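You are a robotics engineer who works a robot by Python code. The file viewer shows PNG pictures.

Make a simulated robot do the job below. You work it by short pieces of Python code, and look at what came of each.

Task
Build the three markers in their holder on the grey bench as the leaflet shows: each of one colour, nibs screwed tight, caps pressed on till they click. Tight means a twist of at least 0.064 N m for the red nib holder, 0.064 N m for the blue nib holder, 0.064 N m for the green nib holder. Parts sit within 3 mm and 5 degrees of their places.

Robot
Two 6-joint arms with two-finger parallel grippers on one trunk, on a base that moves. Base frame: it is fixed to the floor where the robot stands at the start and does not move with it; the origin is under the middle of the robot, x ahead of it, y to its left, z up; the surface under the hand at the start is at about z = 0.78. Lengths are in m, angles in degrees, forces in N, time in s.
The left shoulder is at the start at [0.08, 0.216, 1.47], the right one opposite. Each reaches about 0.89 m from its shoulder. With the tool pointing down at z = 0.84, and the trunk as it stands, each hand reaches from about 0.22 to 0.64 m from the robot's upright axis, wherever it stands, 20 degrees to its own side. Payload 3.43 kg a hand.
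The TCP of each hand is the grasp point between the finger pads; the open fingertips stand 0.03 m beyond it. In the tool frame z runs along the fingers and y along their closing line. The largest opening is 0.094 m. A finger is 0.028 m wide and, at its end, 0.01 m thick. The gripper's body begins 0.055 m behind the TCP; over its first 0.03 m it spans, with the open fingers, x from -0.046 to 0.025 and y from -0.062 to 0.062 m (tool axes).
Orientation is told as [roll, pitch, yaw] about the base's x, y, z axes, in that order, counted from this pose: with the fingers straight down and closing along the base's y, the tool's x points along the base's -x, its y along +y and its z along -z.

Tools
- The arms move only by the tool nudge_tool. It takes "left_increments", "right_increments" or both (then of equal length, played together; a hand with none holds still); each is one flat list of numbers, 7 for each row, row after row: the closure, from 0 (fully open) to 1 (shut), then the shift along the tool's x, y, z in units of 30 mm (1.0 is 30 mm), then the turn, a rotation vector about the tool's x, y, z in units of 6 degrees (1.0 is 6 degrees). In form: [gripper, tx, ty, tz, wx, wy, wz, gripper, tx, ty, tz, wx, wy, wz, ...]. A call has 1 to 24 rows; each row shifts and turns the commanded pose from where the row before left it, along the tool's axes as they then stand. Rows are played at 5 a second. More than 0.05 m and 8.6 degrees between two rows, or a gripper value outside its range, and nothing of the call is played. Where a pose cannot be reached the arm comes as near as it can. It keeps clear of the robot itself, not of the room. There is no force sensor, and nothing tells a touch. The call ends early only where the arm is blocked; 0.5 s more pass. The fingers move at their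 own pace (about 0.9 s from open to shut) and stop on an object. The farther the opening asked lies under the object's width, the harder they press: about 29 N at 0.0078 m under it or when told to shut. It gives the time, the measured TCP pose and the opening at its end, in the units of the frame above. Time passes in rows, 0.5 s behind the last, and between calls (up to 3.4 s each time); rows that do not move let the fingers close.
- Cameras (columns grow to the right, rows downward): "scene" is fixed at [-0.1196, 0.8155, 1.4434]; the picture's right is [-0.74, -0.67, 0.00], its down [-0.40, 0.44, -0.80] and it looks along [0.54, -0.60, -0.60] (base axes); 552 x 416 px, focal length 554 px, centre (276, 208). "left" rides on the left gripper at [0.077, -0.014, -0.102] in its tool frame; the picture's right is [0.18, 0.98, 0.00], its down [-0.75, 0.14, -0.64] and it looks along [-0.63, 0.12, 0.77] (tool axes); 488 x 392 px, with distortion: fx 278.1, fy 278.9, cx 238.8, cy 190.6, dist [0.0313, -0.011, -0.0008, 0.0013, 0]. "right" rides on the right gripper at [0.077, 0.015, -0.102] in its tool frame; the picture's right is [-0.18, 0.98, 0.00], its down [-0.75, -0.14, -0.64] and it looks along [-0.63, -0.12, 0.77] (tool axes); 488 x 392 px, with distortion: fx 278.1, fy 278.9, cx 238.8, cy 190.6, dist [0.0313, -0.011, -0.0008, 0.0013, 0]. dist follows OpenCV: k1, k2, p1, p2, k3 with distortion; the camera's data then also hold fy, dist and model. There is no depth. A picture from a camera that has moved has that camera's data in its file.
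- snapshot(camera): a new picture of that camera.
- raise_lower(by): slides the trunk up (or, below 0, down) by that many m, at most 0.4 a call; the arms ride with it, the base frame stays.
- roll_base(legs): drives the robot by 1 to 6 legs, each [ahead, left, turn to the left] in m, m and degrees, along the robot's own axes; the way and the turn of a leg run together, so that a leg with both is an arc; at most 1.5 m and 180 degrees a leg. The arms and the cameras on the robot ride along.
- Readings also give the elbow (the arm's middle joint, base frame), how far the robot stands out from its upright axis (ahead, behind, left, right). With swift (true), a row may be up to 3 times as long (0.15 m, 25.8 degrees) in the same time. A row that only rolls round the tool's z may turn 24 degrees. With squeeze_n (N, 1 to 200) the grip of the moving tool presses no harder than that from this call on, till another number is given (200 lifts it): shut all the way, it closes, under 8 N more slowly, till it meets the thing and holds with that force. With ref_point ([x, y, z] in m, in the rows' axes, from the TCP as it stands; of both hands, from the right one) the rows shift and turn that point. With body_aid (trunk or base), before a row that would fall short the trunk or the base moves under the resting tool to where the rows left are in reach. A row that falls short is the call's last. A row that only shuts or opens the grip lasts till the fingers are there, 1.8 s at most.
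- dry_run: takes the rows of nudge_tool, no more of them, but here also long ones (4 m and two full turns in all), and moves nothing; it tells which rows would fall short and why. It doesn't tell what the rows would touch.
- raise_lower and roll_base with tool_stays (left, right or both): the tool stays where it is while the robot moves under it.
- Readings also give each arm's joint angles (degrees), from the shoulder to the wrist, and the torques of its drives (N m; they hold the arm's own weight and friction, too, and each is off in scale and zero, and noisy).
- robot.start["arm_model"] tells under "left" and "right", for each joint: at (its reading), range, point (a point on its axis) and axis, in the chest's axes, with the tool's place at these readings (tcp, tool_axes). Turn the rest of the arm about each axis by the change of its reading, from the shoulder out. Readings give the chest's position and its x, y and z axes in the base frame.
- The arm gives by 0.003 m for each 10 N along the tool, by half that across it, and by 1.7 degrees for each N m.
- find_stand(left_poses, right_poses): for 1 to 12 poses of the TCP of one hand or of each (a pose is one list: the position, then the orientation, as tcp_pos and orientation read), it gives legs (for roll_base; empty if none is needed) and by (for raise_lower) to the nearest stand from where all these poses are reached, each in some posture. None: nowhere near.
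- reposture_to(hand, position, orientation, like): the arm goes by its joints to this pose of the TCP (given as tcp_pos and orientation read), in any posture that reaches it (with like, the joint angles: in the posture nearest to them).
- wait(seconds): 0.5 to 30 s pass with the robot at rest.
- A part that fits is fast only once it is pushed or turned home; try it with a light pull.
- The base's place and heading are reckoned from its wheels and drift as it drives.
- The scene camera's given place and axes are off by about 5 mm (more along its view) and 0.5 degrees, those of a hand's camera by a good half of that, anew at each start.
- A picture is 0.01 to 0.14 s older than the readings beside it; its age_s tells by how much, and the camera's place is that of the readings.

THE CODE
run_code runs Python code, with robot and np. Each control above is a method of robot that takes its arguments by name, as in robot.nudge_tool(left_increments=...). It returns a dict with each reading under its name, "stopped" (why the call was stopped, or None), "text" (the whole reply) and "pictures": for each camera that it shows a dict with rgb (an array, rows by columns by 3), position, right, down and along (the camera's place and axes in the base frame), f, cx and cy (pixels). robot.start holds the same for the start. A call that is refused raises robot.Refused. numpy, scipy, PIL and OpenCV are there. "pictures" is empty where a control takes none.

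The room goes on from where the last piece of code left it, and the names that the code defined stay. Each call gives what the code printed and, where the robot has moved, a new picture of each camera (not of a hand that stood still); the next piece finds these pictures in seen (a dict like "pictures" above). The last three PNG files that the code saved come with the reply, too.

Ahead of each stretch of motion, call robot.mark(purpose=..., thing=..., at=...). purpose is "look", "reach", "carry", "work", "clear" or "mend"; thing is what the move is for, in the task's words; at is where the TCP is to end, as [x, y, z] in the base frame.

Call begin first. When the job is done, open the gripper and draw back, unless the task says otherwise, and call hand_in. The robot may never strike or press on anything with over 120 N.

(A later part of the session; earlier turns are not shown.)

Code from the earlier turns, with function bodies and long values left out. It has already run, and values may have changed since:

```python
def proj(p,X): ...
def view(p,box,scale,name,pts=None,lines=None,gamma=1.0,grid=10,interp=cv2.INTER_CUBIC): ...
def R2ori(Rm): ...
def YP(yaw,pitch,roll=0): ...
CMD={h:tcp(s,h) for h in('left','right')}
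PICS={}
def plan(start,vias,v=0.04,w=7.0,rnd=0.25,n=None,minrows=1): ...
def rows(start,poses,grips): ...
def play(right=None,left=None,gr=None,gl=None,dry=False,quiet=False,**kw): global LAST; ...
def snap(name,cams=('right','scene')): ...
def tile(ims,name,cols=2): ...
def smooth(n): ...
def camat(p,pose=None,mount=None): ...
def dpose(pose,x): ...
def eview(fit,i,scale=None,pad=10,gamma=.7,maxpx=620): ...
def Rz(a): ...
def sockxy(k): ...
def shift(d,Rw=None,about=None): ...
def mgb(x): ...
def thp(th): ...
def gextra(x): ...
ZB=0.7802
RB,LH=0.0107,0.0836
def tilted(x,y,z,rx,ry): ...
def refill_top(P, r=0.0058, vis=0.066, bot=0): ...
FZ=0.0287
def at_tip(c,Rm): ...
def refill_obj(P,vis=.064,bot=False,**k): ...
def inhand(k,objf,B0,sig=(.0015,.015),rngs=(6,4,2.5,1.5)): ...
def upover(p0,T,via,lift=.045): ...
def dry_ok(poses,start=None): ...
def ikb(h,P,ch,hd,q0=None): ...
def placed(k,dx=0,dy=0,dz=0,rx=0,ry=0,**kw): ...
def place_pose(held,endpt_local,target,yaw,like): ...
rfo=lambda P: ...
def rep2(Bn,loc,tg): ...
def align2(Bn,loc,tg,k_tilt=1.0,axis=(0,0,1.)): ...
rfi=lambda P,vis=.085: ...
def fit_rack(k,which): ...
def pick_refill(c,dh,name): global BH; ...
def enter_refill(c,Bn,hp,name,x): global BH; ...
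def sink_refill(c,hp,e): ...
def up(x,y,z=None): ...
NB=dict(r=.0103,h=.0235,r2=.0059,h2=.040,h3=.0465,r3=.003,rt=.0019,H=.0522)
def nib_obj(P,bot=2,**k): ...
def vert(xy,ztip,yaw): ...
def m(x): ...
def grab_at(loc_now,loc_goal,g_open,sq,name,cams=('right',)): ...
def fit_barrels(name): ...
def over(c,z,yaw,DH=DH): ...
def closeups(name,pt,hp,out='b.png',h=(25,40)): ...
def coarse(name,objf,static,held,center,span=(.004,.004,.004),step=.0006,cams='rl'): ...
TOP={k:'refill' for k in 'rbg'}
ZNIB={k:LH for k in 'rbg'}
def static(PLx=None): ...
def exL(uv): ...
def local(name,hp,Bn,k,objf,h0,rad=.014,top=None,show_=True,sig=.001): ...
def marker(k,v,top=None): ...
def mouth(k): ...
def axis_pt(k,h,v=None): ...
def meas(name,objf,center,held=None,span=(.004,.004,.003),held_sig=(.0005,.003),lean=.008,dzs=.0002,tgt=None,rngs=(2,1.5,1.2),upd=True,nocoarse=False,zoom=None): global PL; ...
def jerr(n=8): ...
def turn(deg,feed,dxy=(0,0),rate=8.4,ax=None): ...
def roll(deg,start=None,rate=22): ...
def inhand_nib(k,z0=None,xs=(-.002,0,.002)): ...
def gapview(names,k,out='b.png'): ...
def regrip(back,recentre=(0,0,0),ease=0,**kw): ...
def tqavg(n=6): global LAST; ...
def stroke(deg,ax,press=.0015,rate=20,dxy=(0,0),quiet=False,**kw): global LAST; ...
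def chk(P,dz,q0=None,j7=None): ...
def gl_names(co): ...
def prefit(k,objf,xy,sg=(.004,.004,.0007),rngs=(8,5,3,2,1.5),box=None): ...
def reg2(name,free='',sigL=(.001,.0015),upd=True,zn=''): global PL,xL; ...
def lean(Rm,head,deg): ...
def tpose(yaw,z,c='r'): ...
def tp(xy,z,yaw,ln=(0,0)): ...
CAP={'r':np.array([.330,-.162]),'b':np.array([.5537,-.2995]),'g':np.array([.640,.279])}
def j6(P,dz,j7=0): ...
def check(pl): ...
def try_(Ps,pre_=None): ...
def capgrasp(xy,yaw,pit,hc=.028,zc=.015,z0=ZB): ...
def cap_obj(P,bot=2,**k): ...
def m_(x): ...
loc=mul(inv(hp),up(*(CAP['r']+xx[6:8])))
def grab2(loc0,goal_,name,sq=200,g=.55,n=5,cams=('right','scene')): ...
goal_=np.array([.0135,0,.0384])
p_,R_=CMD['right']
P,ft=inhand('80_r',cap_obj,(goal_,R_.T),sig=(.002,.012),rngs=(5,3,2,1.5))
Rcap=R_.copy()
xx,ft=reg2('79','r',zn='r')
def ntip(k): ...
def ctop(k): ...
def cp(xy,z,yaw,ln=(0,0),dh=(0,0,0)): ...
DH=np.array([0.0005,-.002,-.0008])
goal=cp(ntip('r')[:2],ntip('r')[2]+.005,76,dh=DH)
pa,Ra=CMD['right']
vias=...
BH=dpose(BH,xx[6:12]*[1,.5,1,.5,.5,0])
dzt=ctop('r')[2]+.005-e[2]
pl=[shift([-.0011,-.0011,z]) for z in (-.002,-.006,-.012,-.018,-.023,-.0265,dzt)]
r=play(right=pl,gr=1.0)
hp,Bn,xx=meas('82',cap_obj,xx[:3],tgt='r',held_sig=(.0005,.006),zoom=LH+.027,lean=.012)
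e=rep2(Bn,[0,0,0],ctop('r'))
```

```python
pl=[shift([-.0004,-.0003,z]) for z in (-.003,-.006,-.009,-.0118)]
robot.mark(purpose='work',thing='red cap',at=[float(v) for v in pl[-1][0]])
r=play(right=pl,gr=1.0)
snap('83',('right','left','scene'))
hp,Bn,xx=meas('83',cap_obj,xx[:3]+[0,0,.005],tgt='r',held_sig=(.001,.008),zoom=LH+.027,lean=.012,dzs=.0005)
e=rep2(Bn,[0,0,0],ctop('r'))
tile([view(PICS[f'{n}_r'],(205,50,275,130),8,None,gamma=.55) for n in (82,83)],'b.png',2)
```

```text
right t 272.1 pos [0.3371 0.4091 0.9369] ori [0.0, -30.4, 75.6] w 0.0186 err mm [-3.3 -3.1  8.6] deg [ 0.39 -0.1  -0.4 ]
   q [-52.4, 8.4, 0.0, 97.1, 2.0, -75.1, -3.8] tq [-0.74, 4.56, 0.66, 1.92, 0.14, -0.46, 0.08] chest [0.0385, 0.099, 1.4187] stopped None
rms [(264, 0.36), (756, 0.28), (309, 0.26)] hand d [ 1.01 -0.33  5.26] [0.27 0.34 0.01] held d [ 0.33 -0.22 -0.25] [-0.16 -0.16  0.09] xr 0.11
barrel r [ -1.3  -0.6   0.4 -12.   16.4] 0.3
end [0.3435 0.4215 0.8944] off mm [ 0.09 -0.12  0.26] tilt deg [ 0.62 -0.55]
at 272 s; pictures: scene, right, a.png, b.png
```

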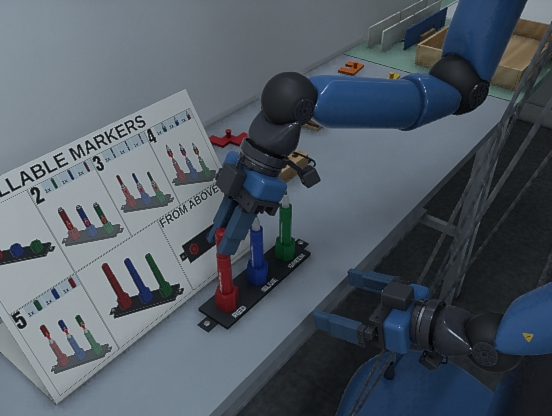

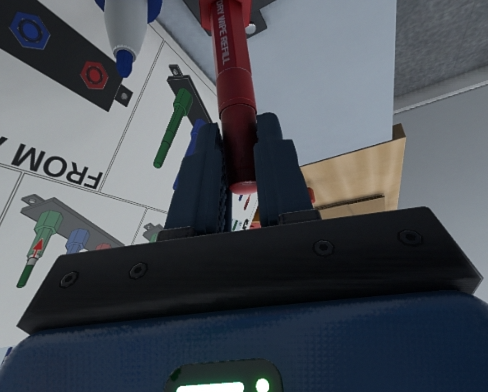

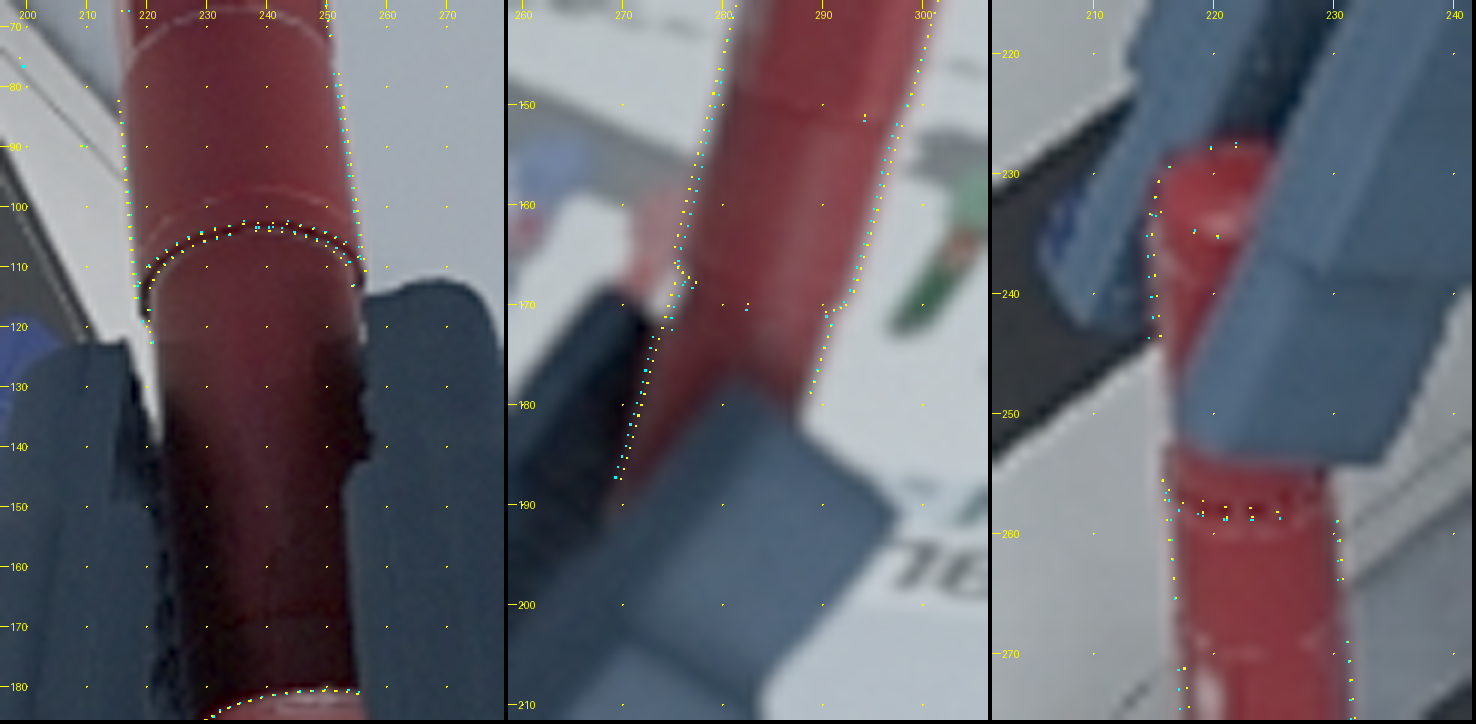

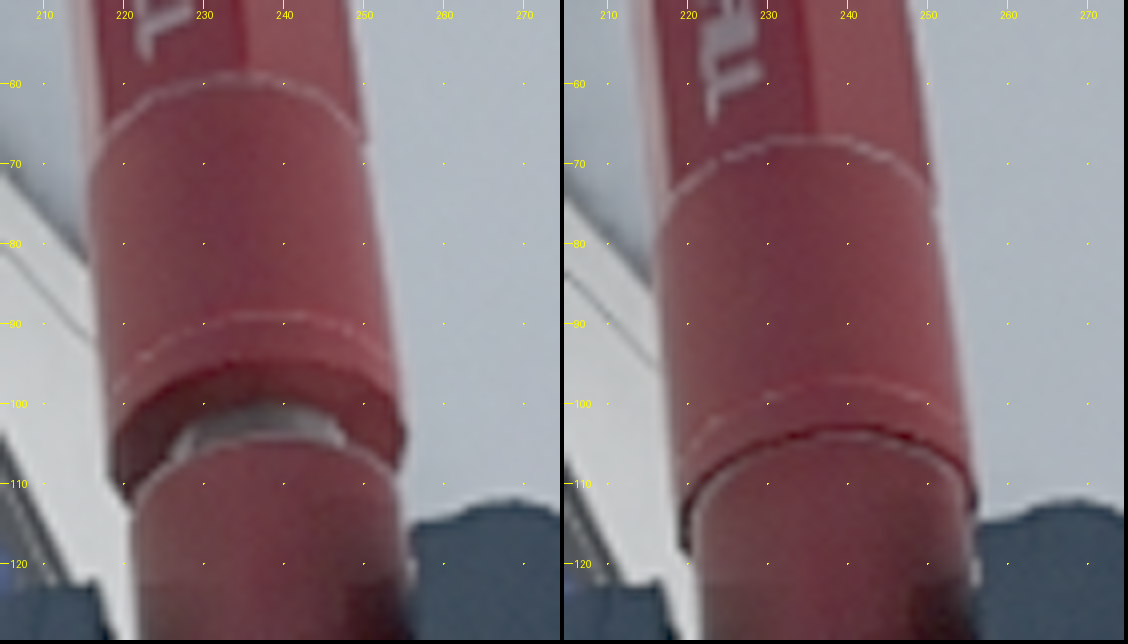

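```python
pl=[shift([0,0,z]) for z in (-.0035,-.007)]
robot.mark(purpose='work',thing='red cap',at=[float(v) for v in pl[-1][0]])
r=play(right=pl,gr=1.0)
snap('84',('right','left','scene'))
hp,Bn,xx=meas('84',cap_obj,xx[:3]+[0,0,.006],tgt='r',held_sig=(.001,.008),zoom=LH+.027,lean=.012,dzs=.0005)
e=rep2(Bn,[0,0,0],ctop('r'))
tile([view(PICS[f'{n}_r'],(205,50,275,130),8,None,gamma=.55) for n in (83,84)],'b.png',2)
```

```text
right t 272.6 pos [0.3374 0.4094 0.9365] ori [0.1, -31.0, 75.5] w 0.0188 err mm [-3.  -2.8 15.2] deg [ 0.99 -0.16 -0.45]
   q [-52.2, 8.3, 0.0, 96.8, 2.3, -74.3, -4.0] tq [0.45, -0.51, 0.66, -3.27, -0.03, -1.81, -0.02] chest [0.0377, 0.0977, 1.417] stopped None
rms [(264, 0.38), (800, 0.3), (307, 0.26)] hand d [ 0.93 -0.06 11.59] [ 0.24  0.39 -0.03] held d [ 0.36 -0.36 -0.61] [-0.11 -0.18  0.07] xr 0.28
barrel r [ -1.5  -0.7   0.1 -15.4  19. ] 0.5
end [0.3434 0.4215 0.894 ] off mm [ 0.02 -0.34  0.24] tilt deg [ 0.62 -0.53]
at 273 s; pictures: scene, a.png, b.png
```

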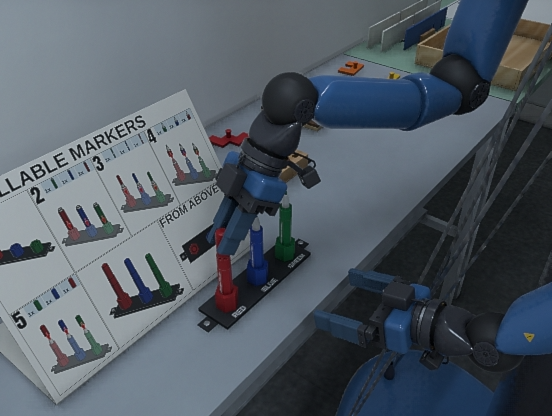

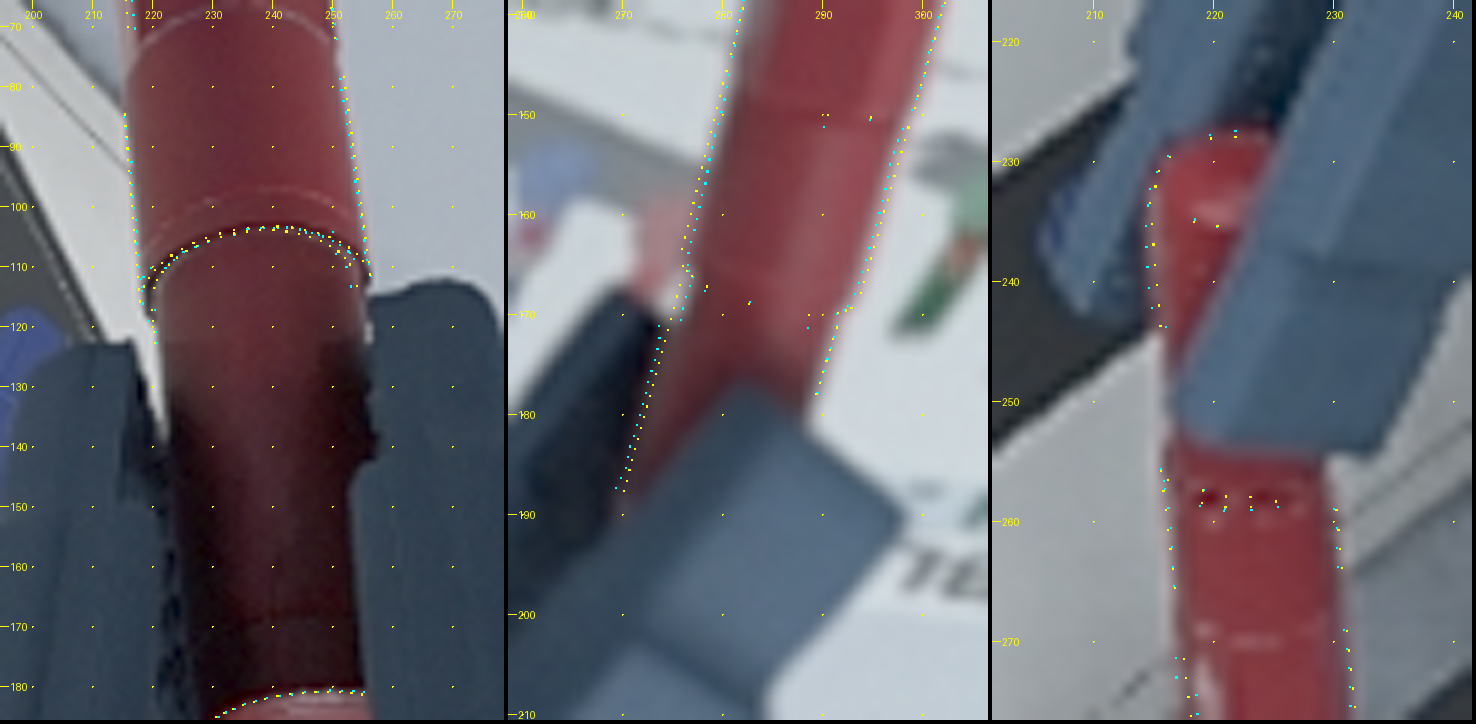

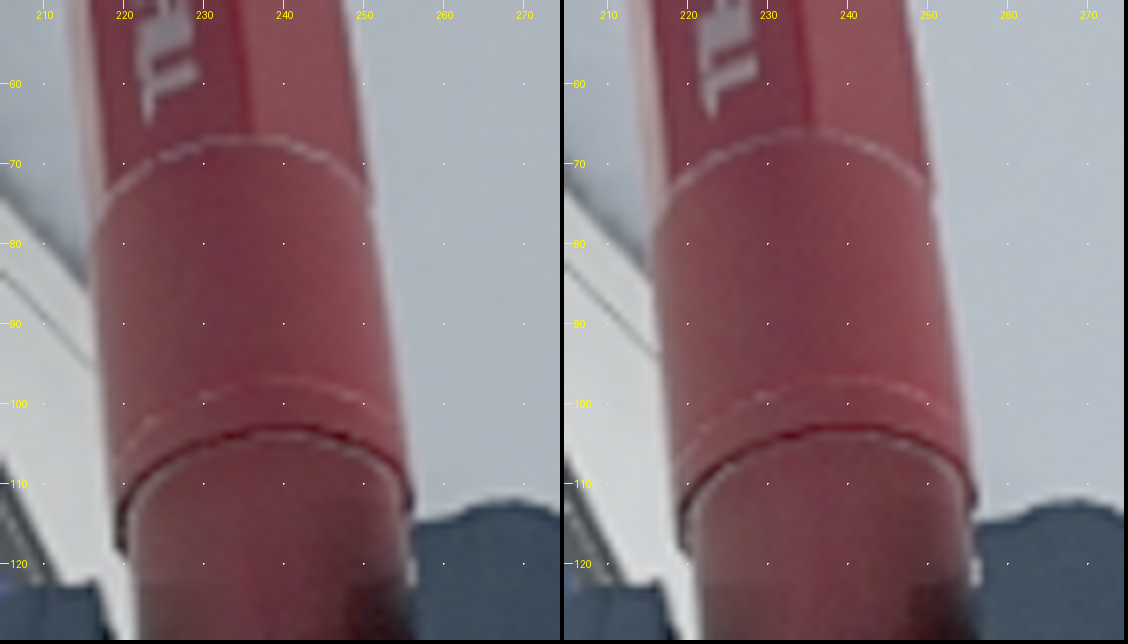

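```python
pl=[shift([0,0,z]) for z in (.005,.011,.015,.0178)]
robot.mark(purpose='work',thing='red cap',at=[float(v) for v in pl[-1][0]])
r=play(right=pl,gr=1.0)
snap('85',('right','left','scene'))
tile([view(PICS[f'{n}_r'],(205,50,275,130),8,None,gamma=.55) for n in (84,85)]+[view(PICS[f'{n}_l'],(255,90,325,200),6,None,gamma=.65) for n in (84,85)],'b.png',4)
```

```text
right t 273.8 pos [0.3382 0.4079 0.9385] ori [0.2, -30.0, 75.6] w 0.0185 err mm [-2.2 -4.3 -0.6] deg [ 0.04  0.17 -0.3 ]
   q [-52.2, 8.6, 0.0, 97.5, 2.2, -76.3, -3.9] tq [0.62, 9.66, 0.51, 5.99, 0.11, 0.66, -0.03] chest [0.0386, 0.0997, 1.4169] stopped None
at 274 s; pictures: scene, right, b.png
```

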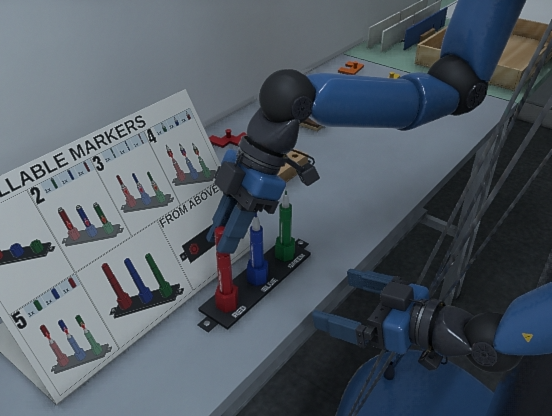

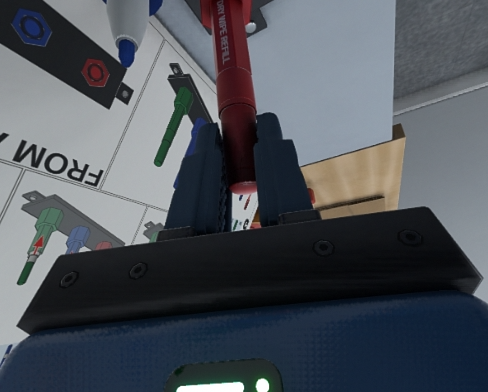

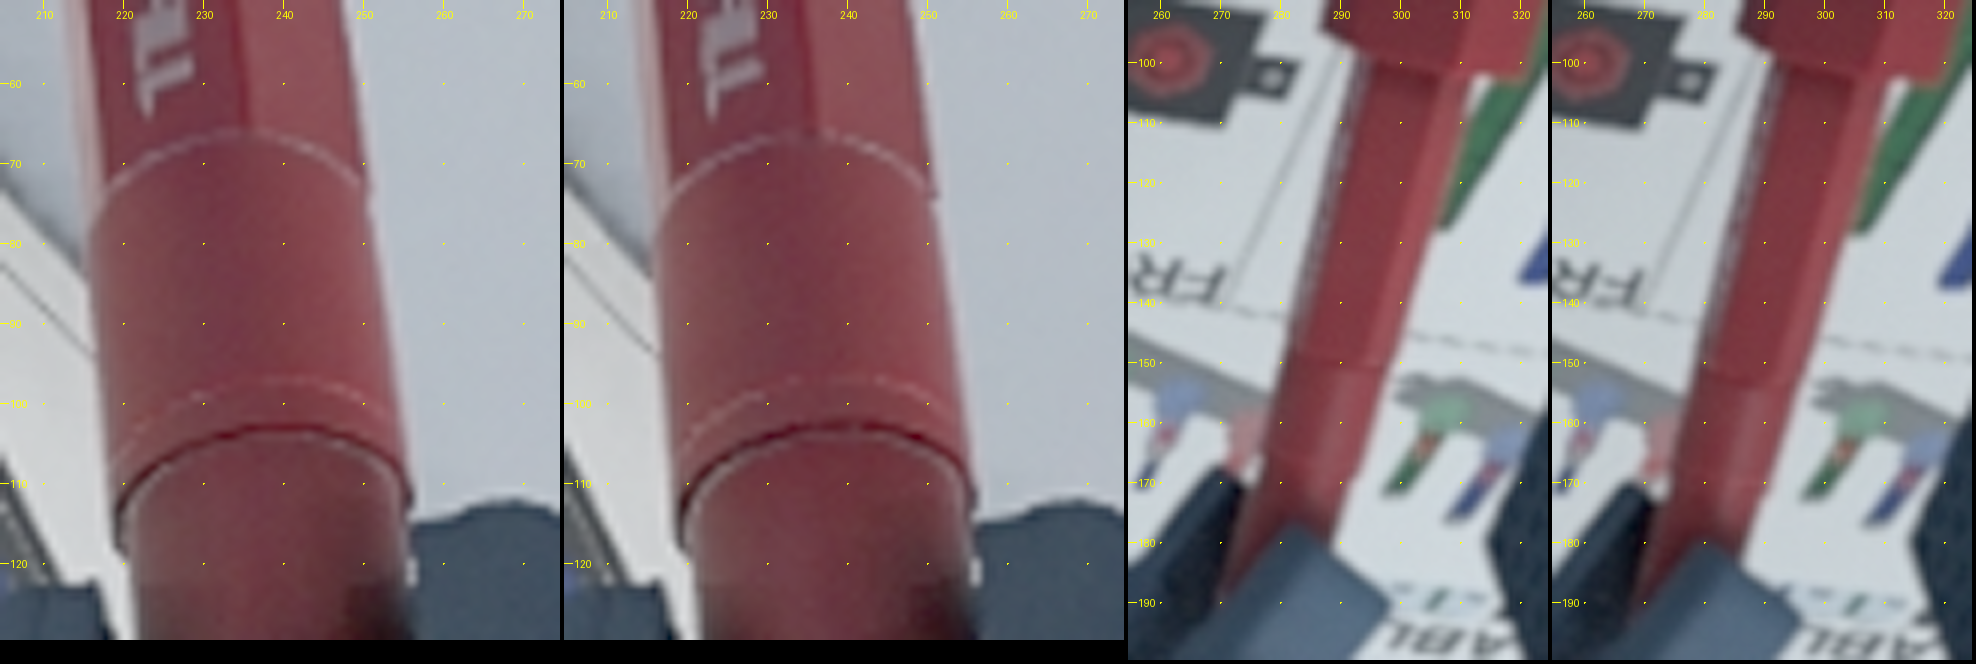

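```python
TOP['r']='cap'
dn=[shift([0,0,z]) for z in (-.003,-.0052)]
keep=CMD['right']; CMD['right']=dn[-1]
pa,Ra=CMD['right']
G=capgrasp(CAP['b'],50,-20); pre=(G[0]+G[1]@[0,0,-.047],G[1])
vias=[(pa+[-.002,-.012,.05],Ra),(np.array([.38,.25,.985]),YP(68,-26)),(np.array([.45,.02,.95]),YP(58,-20)),(pre[0]+[-.012,.04,.035],G[1]),pre]
pl=plan(CMD['right'],vias,v=.042,w=7); o_=check(pl); CMD['right']=keep
print(np.array([Q[0]+Q[1]@[.014,0,FZ] for Q in pl]).round(3)[[0,1,2,3,4,5,6,-4,-3,-2,-1]])
seq=dn+pl+[G]
tx=robot.dry_run(right_increments=rows(CMD['right'],seq[-24:],np.ones(len(seq[-24:]))))['text']; print(tx); assert 'every row' in tx
robot.mark(purpose='clear',thing='red cap',at=[float(v) for v in dn[-1][0]])
r=play(right=dn+[dn[-1]]*2,gr=[1,1,1,.55])
robot.mark(purpose='reach',thing='blue cap',at=[float(v) for v in pre[0]])
r=play(right=pl,gr=.55)
snap('86',('right','left','scene'))
loc,ft,hp=prefit('86_r',cap_obj,CAP['b'])
tile([eview(ft,0)],'a.png',1)
```

```text
21 rows; min [ -52.  -19.    0.   84.    2. -104.  -92.    0.] max [ 63.3  11.2   0.  131.6  20.6 -78.4  -4.3   0. ]
[[ 0.34   0.411  0.918]
 [ 0.341  0.399  0.944]
 [ 0.349  0.364  0.952]
 [ 0.36   0.323  0.953]
 [ 0.372  0.281  0.952]
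 [ 0.383  0.241  0.949]
 [ 0.395  0.2    0.945]
 [ 0.517 -0.244  0.875]
 [ 0.527 -0.282  0.864]
 [ 0.534 -0.306  0.845]
 [ 0.538 -0.318  0.835]]
every row is in reach
right t 275.1 pos [0.3391 0.4091 0.9346] ori [-0.2, -29.9, 75.9] w 0.0424 err mm [-1.3 -3.1  0.7] deg [-0.14 -0.14 -0.2 ]
   q [-52.4, 8.4, 0.0, 97.1, 1.8, -75.6, -3.9] tq [0.73, 9.72, 0.54, 5.53, 0.07, 0.57, -0.05] chest [0.0387, 0.0997, 1.417] stopped None
right t 279.8 pos [ 0.5368 -0.3208  0.8656] ori [-0.1, -20.0, 50.2] w 0.0424 err mm [-3.3 -5.1 -0.9] deg [-0.06 -0.07  0.17]
   q [63.9, 11.0, 0.0, 83.9, 20.1, -96.2, -92.5] tq [-0.1, 9.89, 0.69, 5.15, 0.24, 0.09, 0.03] chest [0.0387, 0.0995, 1.417] stopped None
rms px [(109, 0.23)]
x=-0.0036±0.0003; y=-0.0021±0.0003; z=-0.0012±0.0004; rx=0.0006±0.0018; ry=-0.0005±0.0018; rz=0.0000±0.0020
loc mm [ 5.55 -1.35 88.49]
at 280 s; pictures: scene, right, a.png
```

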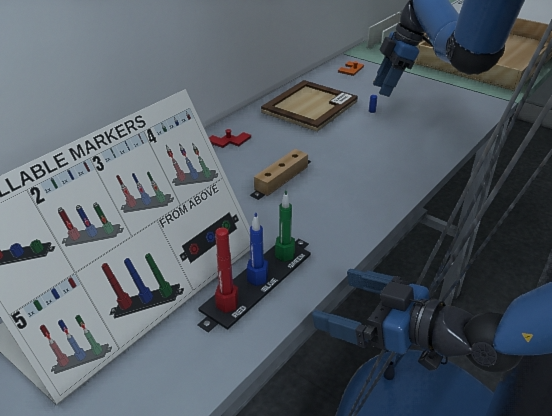

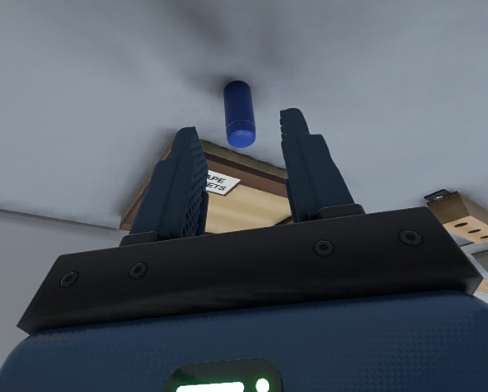

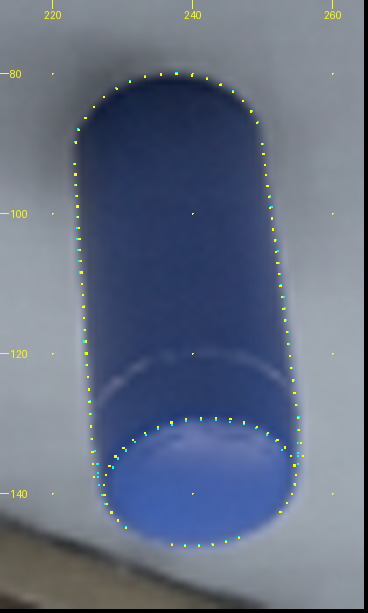

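```python
goal_=np.array([.0088,0,.0404]); p_,R_=CMD['right']
robot.mark(purpose='reach',thing='blue cap',at=[float(v) for v in p_+R_@(loc[0]-goal_)])
r=grab2(loc[0],goal_,'87')
P,ft=inhand('87_r',cap_obj,(goal_,R_.T),sig=(.002,.008),rngs=(5,3,2,1.5)); print((P[0]*1000).round(2),np.degrees((R_@P[1])[:2,2]).round(2))
tile([eview(ft,0)],'a.png',1)
BH=(P[0],R_.T); Rcap=R_.copy()
xx,ft=reg2('86','r',zn='r'); xx,ft=reg2('86','r',sigL=(.0005,.001))
tile([eview(ft,0,maxpx=800),eview(ft,1,maxpx=800)],'b.png',2)
```

```text
every row is in reach
right t 282.0 pos [ 0.5496 -0.3056  0.8224] ori [-0.1, -20.0, 50.0] w 0.0178 err mm [-4.  -3.9  0. ] deg [-0.06 -0.07 -0.03]
   q [61.1, 11.8, 0.0, 75.1, 20.0, -87.6, -92.6] tq [0.37, 9.45, 0.78, 5.26, 0.29, -0.01, -0.03] chest [0.0386, 0.0995, 1.417] stopped None
rms px [(56, 0.18)]
x=0.0013±0.0003; y=0.0003±0.0002; z=0.0001±0.0005; rx=0.0009±0.0067; ry=-0.0016±0.0073; rz=-0.0000±0.0010
[10.14  0.27 40.49] [-0.09 -0.04]
rms px [(465, 0.3), (387, 0.26)]
dL [ 0.11 -0.36  0.01] [ 0.    0.02 -0.02] dS [ 0.08  0.01 -0.12] dZNIB [ 0.79  0.   -0.  ]
r [-1.3 -0.7  0.1 -4.6 17.8] -0.2
b [-1.3  0.7  0.8  7.7 16.7] -0.1
g [ 1.1 -0.2  1.3  2.9 -5.5] -5.7
rms px [(458, 0.3), (391, 0.26)]
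dL [ 0.1  -0.01  0.02] [-0.    0.01 -0.01] dS [ 0.06  0.02 -0.15] dZNIB [ 0.  0. -0.]
r [-1.3 -0.6  0.3 -3.7 17.7] -0.1
b [-1.3  0.7  0.8  7.8 17.1] 0.0
g [ 1.1 -0.2  1.3  3.6 -5.5] -5.6
at 282 s; pictures: scene, right, a.png, b.png
```

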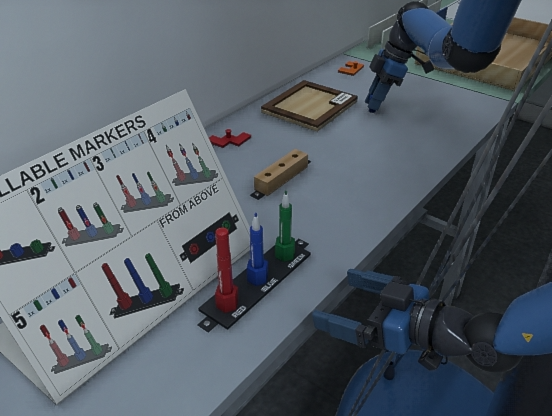

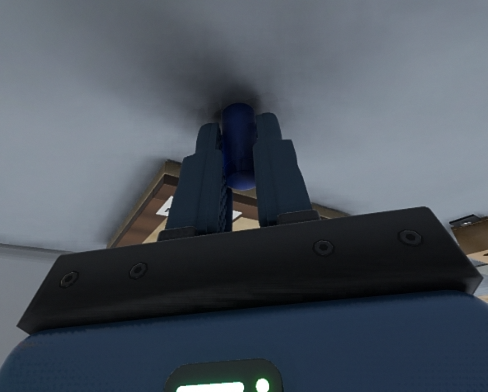

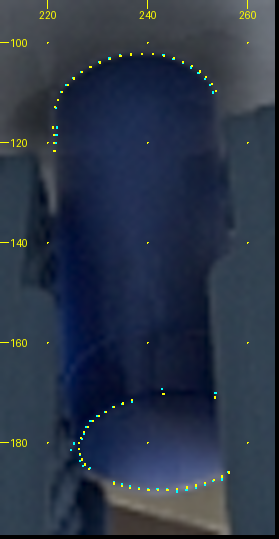

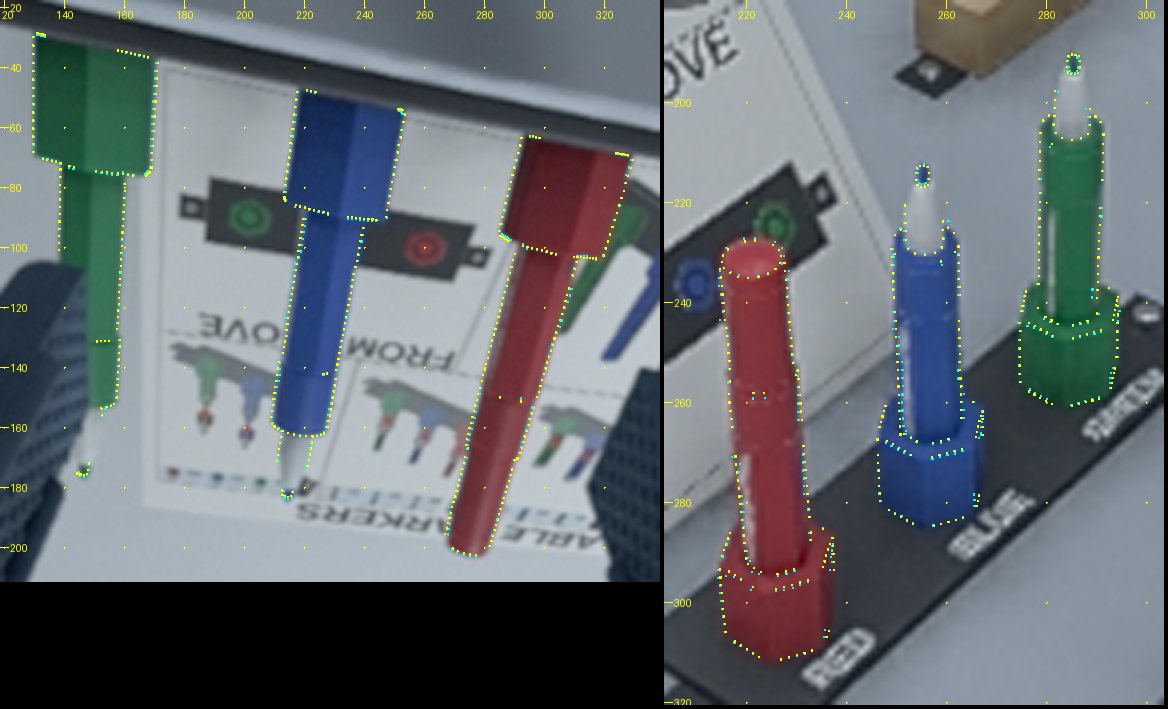

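```python
DH=np.array([0.0,-.0012,-.0005])
goal=cp(ntip('b')[:2]+[-.0006,0],ntip('b')[2]+.005,68,dh=DH); print(ntip('b'),sockxy('b'))
pa,Ra=CMD['right']
vias=[(pa+[-.003,.004,.05],Ra),cp((.49,-.08),.885,55),cp((.40,.2),.94,63),cp(ntip('b')[:2]+[.003,-.012],.941,68),goal]
pl=plan(CMD['right'],vias,v=.044,w=8.4); o_=check(pl)
print(np.array([Q[0]+Q[1]@BH[0] for Q in pl[-8:]]).round(3))
seq=pl[-22:]+[(goal[0]+[0,0,-.048],goal[1])]
r=robot.dry_run(right_increments=rows(CMD['right'],seq,np.ones(len(seq)))); print(r['text']); assert 'every row' in r['text']
robot.mark(purpose='carry',thing='blue cap',at=[float(v) for v in goal[0]])
r=play(right=pl,gr=1.0)
snap('88',('right','left','scene'))
hp,Bn,xx=meas('88',cap_obj,DH,tgt='b',held_sig=(.0007,.008),zoom=LH+.05)
e=rep2(Bn,[0,0,0],ntip('b'))
```

```text
[0.34849704 0.34562884 0.92329583] [0.34750057 0.34599443]
19 rows; min [ -50.  -18.    0.   79.   -0. -101.  -91.    0.] max [ 60.6  11.3   0.  131.1  20.3 -90.6   1.2   0. ]
[[0.431 0.104 0.921]
 [0.418 0.144 0.929]
 [0.405 0.184 0.935]
 [0.391 0.224 0.939]
 [0.377 0.264 0.94 ]
 [0.362 0.305 0.941]
 [0.351 0.335 0.939]
 [0.348 0.347 0.929]]
every row is in reach
right t 286.3 pos [0.3462 0.3366 0.9718] ori [-0.1, -19.9, 67.9] w 0.0178 err mm [-0.3 -6.1  1.5] deg [-0.13 -0.05 -0.13]
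   q [-49.4, 5.3, 0.0, 110.5, -0.4, -95.9, 1.0] tq [-0.31, 8.07, 0.49, 5.37, 0.01, 0.56, 0.02] chest [0.0386, 0.0997, 1.417] stopped None
rms [(402, 0.28), (849, 0.29), (383, 0.27)] hand d [ 4.28 -4.1  -1.29] [ 0.12  0.36 -0.18] held d [-0.28  0.01 -0.94] [-0.17 -0.44  0.06] xr 0.74
barrel b [-1.3  0.7  0.7  7.4 18.7] -0.9
end [0.3519 0.3428 0.9285] off mm [ 3.21 -2.98  5.3 ] tilt deg [ 0.36 -0.6 ]
at 286 s; pictures: scene, right, a.png
```

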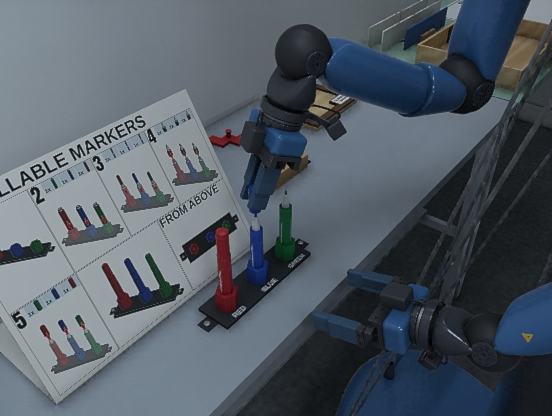

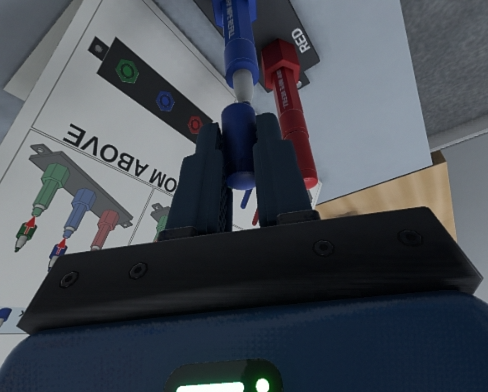

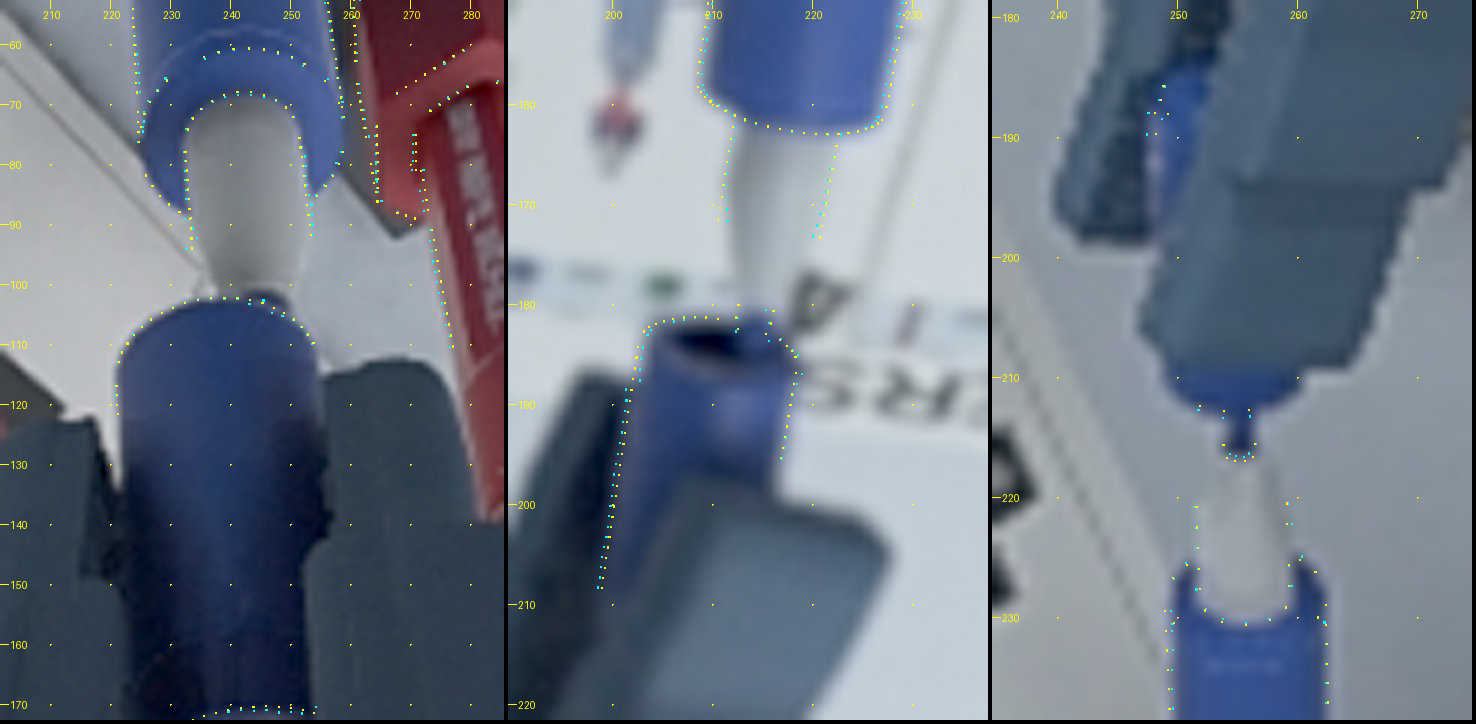

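```python
BH=dpose(BH,xx[6:12]*[1,.5,1,.5,.5,0])
dzt=ctop('b')[2]+.007-e[2]; print(dzt)
pl=[shift([-.0030,.0026,z]) for z in (0,-.001,-.004,-.009,-.015,-.020,-.024,dzt)]
robot.mark(purpose='carry',thing='blue cap',at=[float(v) for v in pl[-1][0]])
r=play(right=pl,gr=1.0)
snap('89',('right','left','scene'))
hp,Bn,xx=meas('89',cap_obj,xx[:3],tgt='b',held_sig=(.0005,.006),zoom=LH+.027,lean=.012)
e=rep2(Bn,[0,0,0],ctop('b')); print(sockxy('b'))
```

```text
-0.027091185267643536
right t 288.2 pos [0.3437 0.3421 0.9455] ori [-0.1, -19.9, 67.9] w 0.0178 err mm [ 0.2 -3.2  2.3] deg [-0.13 -0.05 -0.13]
   q [-50.4, 4.7, 0.0, 106.3, -0.7, -91.2, 1.9] tq [0.57, 8.61, 0.54, 5.71, 0.05, 0.42, -0.05] chest [0.0385, 0.0996, 1.417] stopped None
rms [(453, 0.28), (824, 0.29), (373, 0.27)] hand d [ 2.45 -1.61 -0.53] [ 0.29  0.37 -0.25] held d [-0.5  -0.01  0.47] [-0.16 -0.13  0.06] xr 0.96
barrel b [-1.4  0.7  0.6 -9.2 13.7] 2.3
end [0.3473 0.3485 0.9019] off mm [-0.29  0.86  7.6 ] tilt deg [ 0.47 -0.7 ]
[0.34750057 0.34599443]
at 288 s; pictures: scene, right, a.png
```

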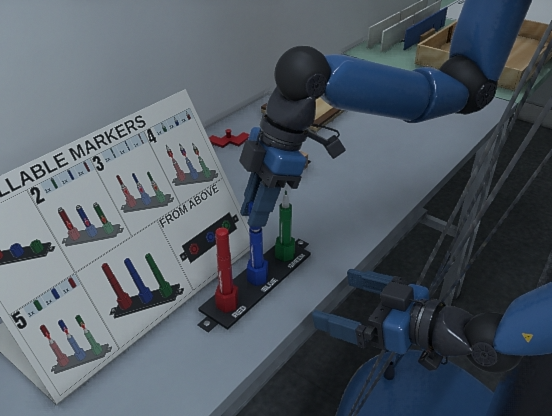

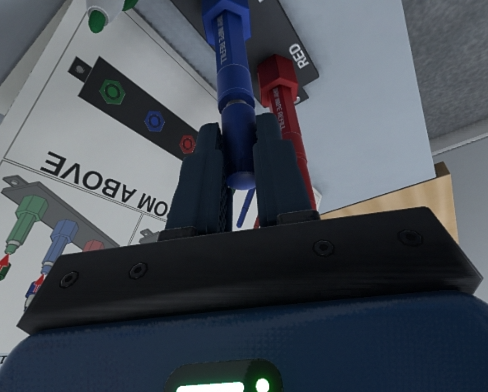

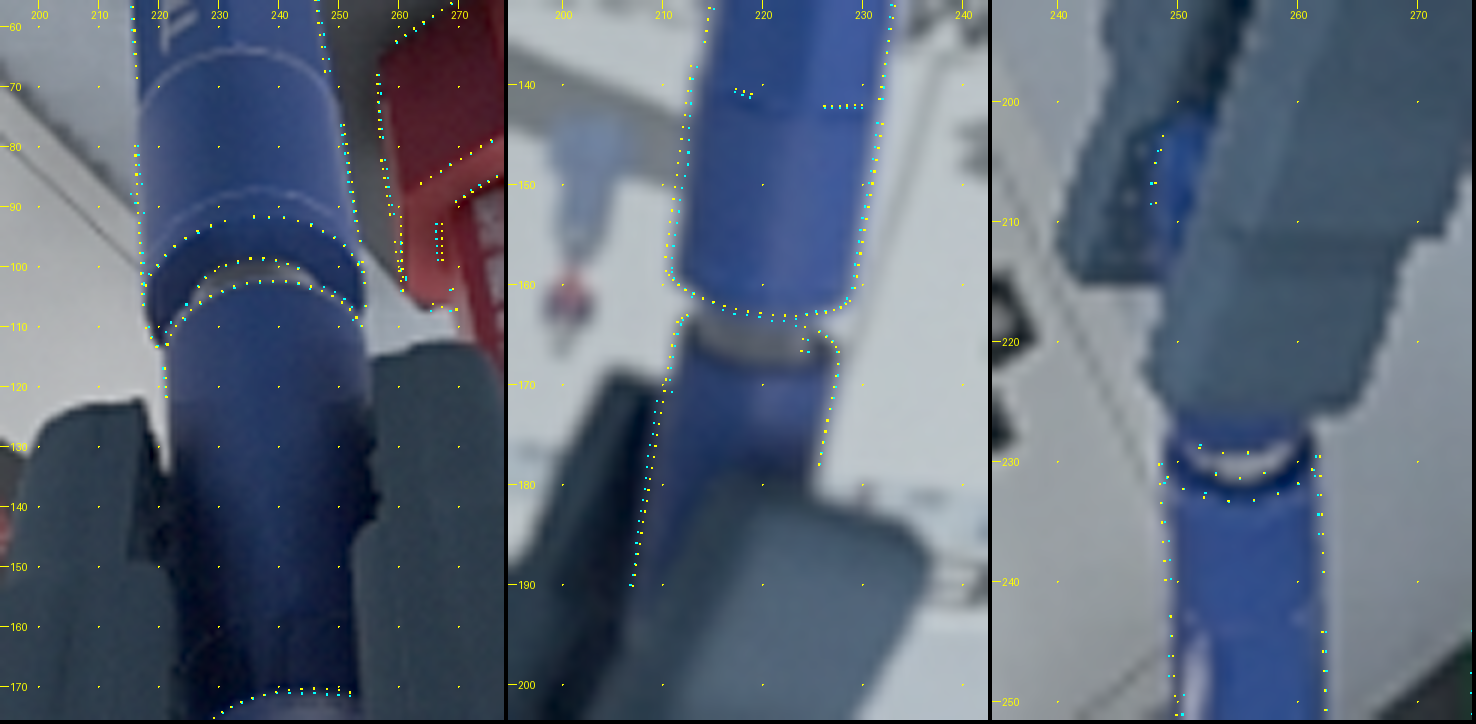

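```python
pl=[shift([0,-.0013,z]) for z in (-.002,-.005,-.009,-.013,-.0165,-.019)]
robot.mark(purpose='work',thing='blue cap',at=[float(v) for v in pl[-1][0]])
r=play(right=pl,gr=1.0)
snap('90',('right','left','scene'))
hp,Bn,xx=meas('90',cap_obj,xx[:3]+[0,0,.0105],tgt='b',held_sig=(.001,.008),zoom=LH+.027,lean=.012,dzs=.0005)
e=rep2(Bn,[0,0,0],ctop('b'))
tile([view(PICS[f'{n}_r'],(205,50,275,130),8,None,gamma=.55) for n in (89,90)],'b.png',2)
```

```text
right t 289.9 pos [0.3426 0.3417 0.939 ] ori [-0.2, -20.7, 67.8] w 0.0179 err mm [-0.9 -2.3 14.8] deg [ 0.58 -0.44 -0.27]
   q [-50.4, 4.2, 0.0, 105.3, -0.9, -89.0, 1.9] tq [0.54, -0.22, 0.75, -2.4, 0.23, -0.85, -0.07] chest [0.0363, 0.0977, 1.4176] stopped None
rms [(466, 0.29), (792, 0.29), (346, 0.28)] hand d [ 2.34 -0.24 11.38] [ 0.61  0.14 -0.31] held d [-0.01 -0.05  0.37] [-0.13  0.12  0.05] xr 0.6
barrel b [ -1.4   0.6   0.5 -17.2  14.7] 2.7
end [0.3472 0.3484 0.8948] off mm [-0.44 -0.09  0.57] tilt deg [ 0.31 -0.79]
at 290 s; pictures: scene, right, a.png, b.png
```

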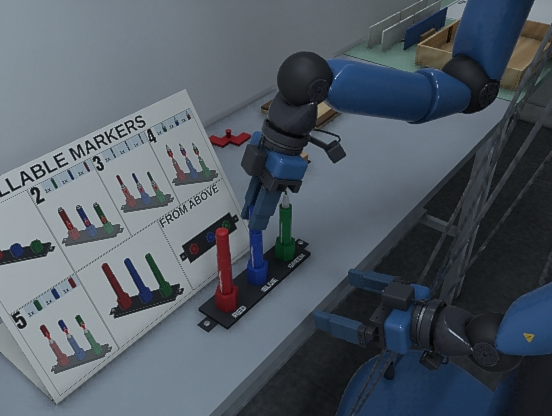

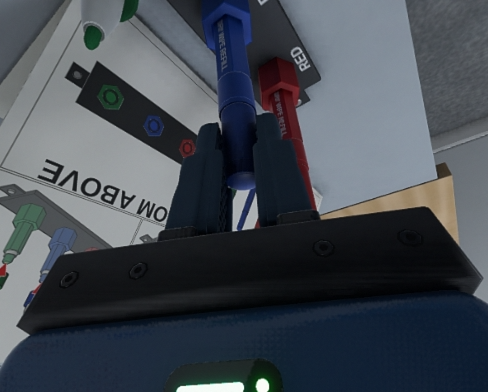

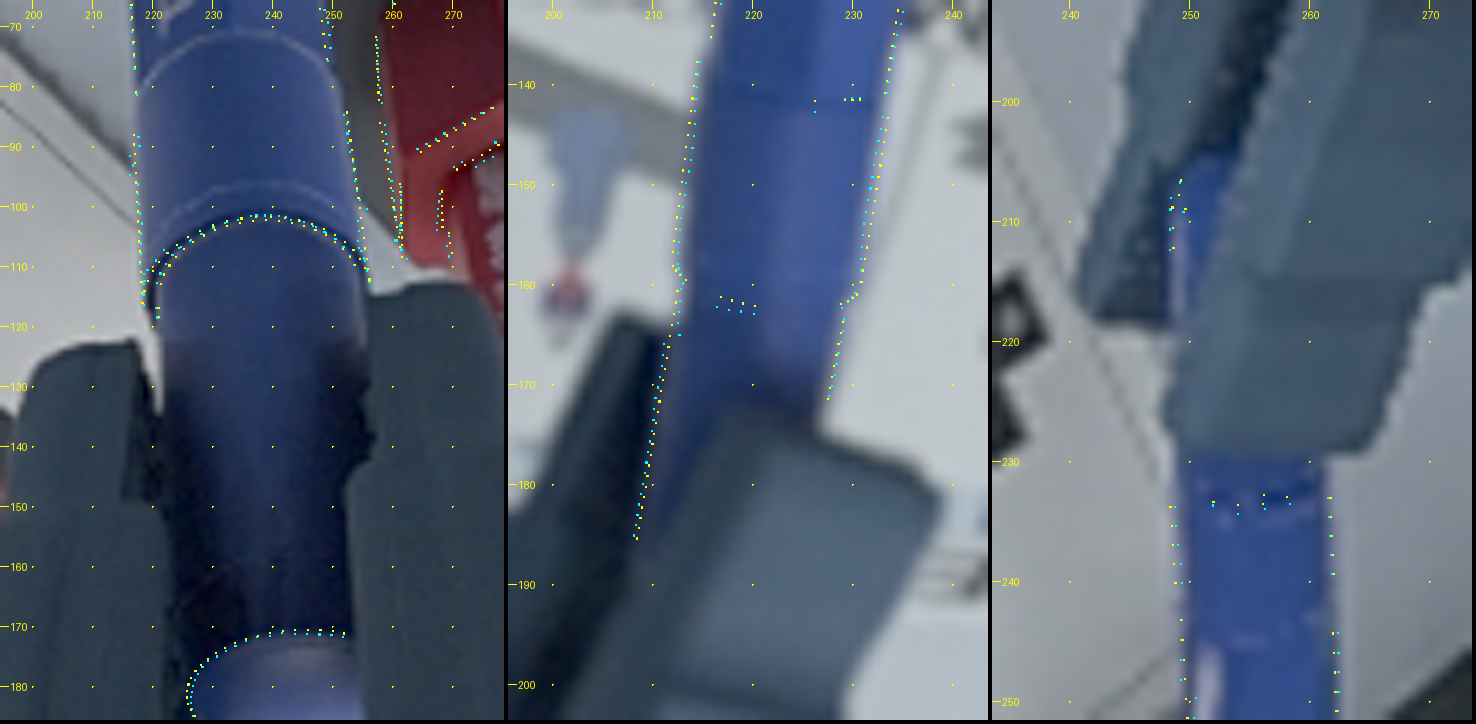

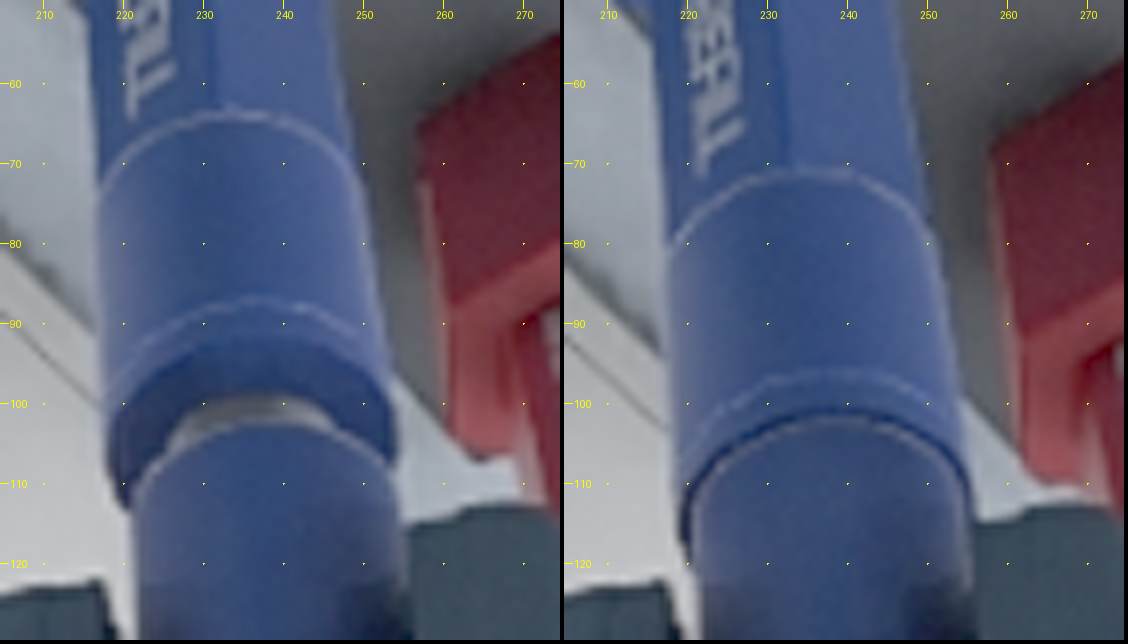

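```python
pl=[shift([0,-.0006,z]) for z in (.005,.011,.015,.0178)]
robot.mark(purpose='work',thing='blue cap',at=[float(v) for v in pl[-1][0]])
r=play(right=pl,gr=1.0)
snap('91',('right','left','scene'))
tile([view(PICS[f'{n}_r'],(205,50,275,130),8,None,gamma=.55) for n in (90,91)]+[view(PICS[f'{n}_l'],(190,80,260,190),6,None,gamma=.65) for n in (90,91)],'b.png',4)
c_=[]
for k,p in PICS.items():
    if k.endswith('_r') and 'cmd' in p:
        cm=camat(p,p['cmd']); X=np.r_[CAP['g'],ZB+.02]; u,v=proj(cm,X)[0]; d_=X-cm['position']
        if d_@cm['along']>0.3*np.linalg.norm(d_) and 10<u<478 and 10<v<220 and not(150<u<330 and v>110): c_.append((round(float(np.linalg.norm(d_)),2),k,int(u),int(v)))
print(sorted(c_))
```

```text
right t 290.9 pos [0.3417 0.3401 0.9426] ori [-0.4, -20.1, 67.9] w 0.0178 err mm [-1.8 -3.3  0.6] deg [-0.05 -0.39 -0.24]
   q [-50.6, 4.2, 0.0, 106.5, -1.1, -90.6, 2.0] tq [0.0, 7.76, 0.62, 5.75, 0.33, 0.32, 0.02] chest [0.0401, 0.0992, 1.4167] stopped None
[(0.34, '60_r', 425, 26), (0.34, '62_r', 390, 57), (0.37, '25_r', 50, 101)]
at 291 s; pictures: scene, right, b.png
```

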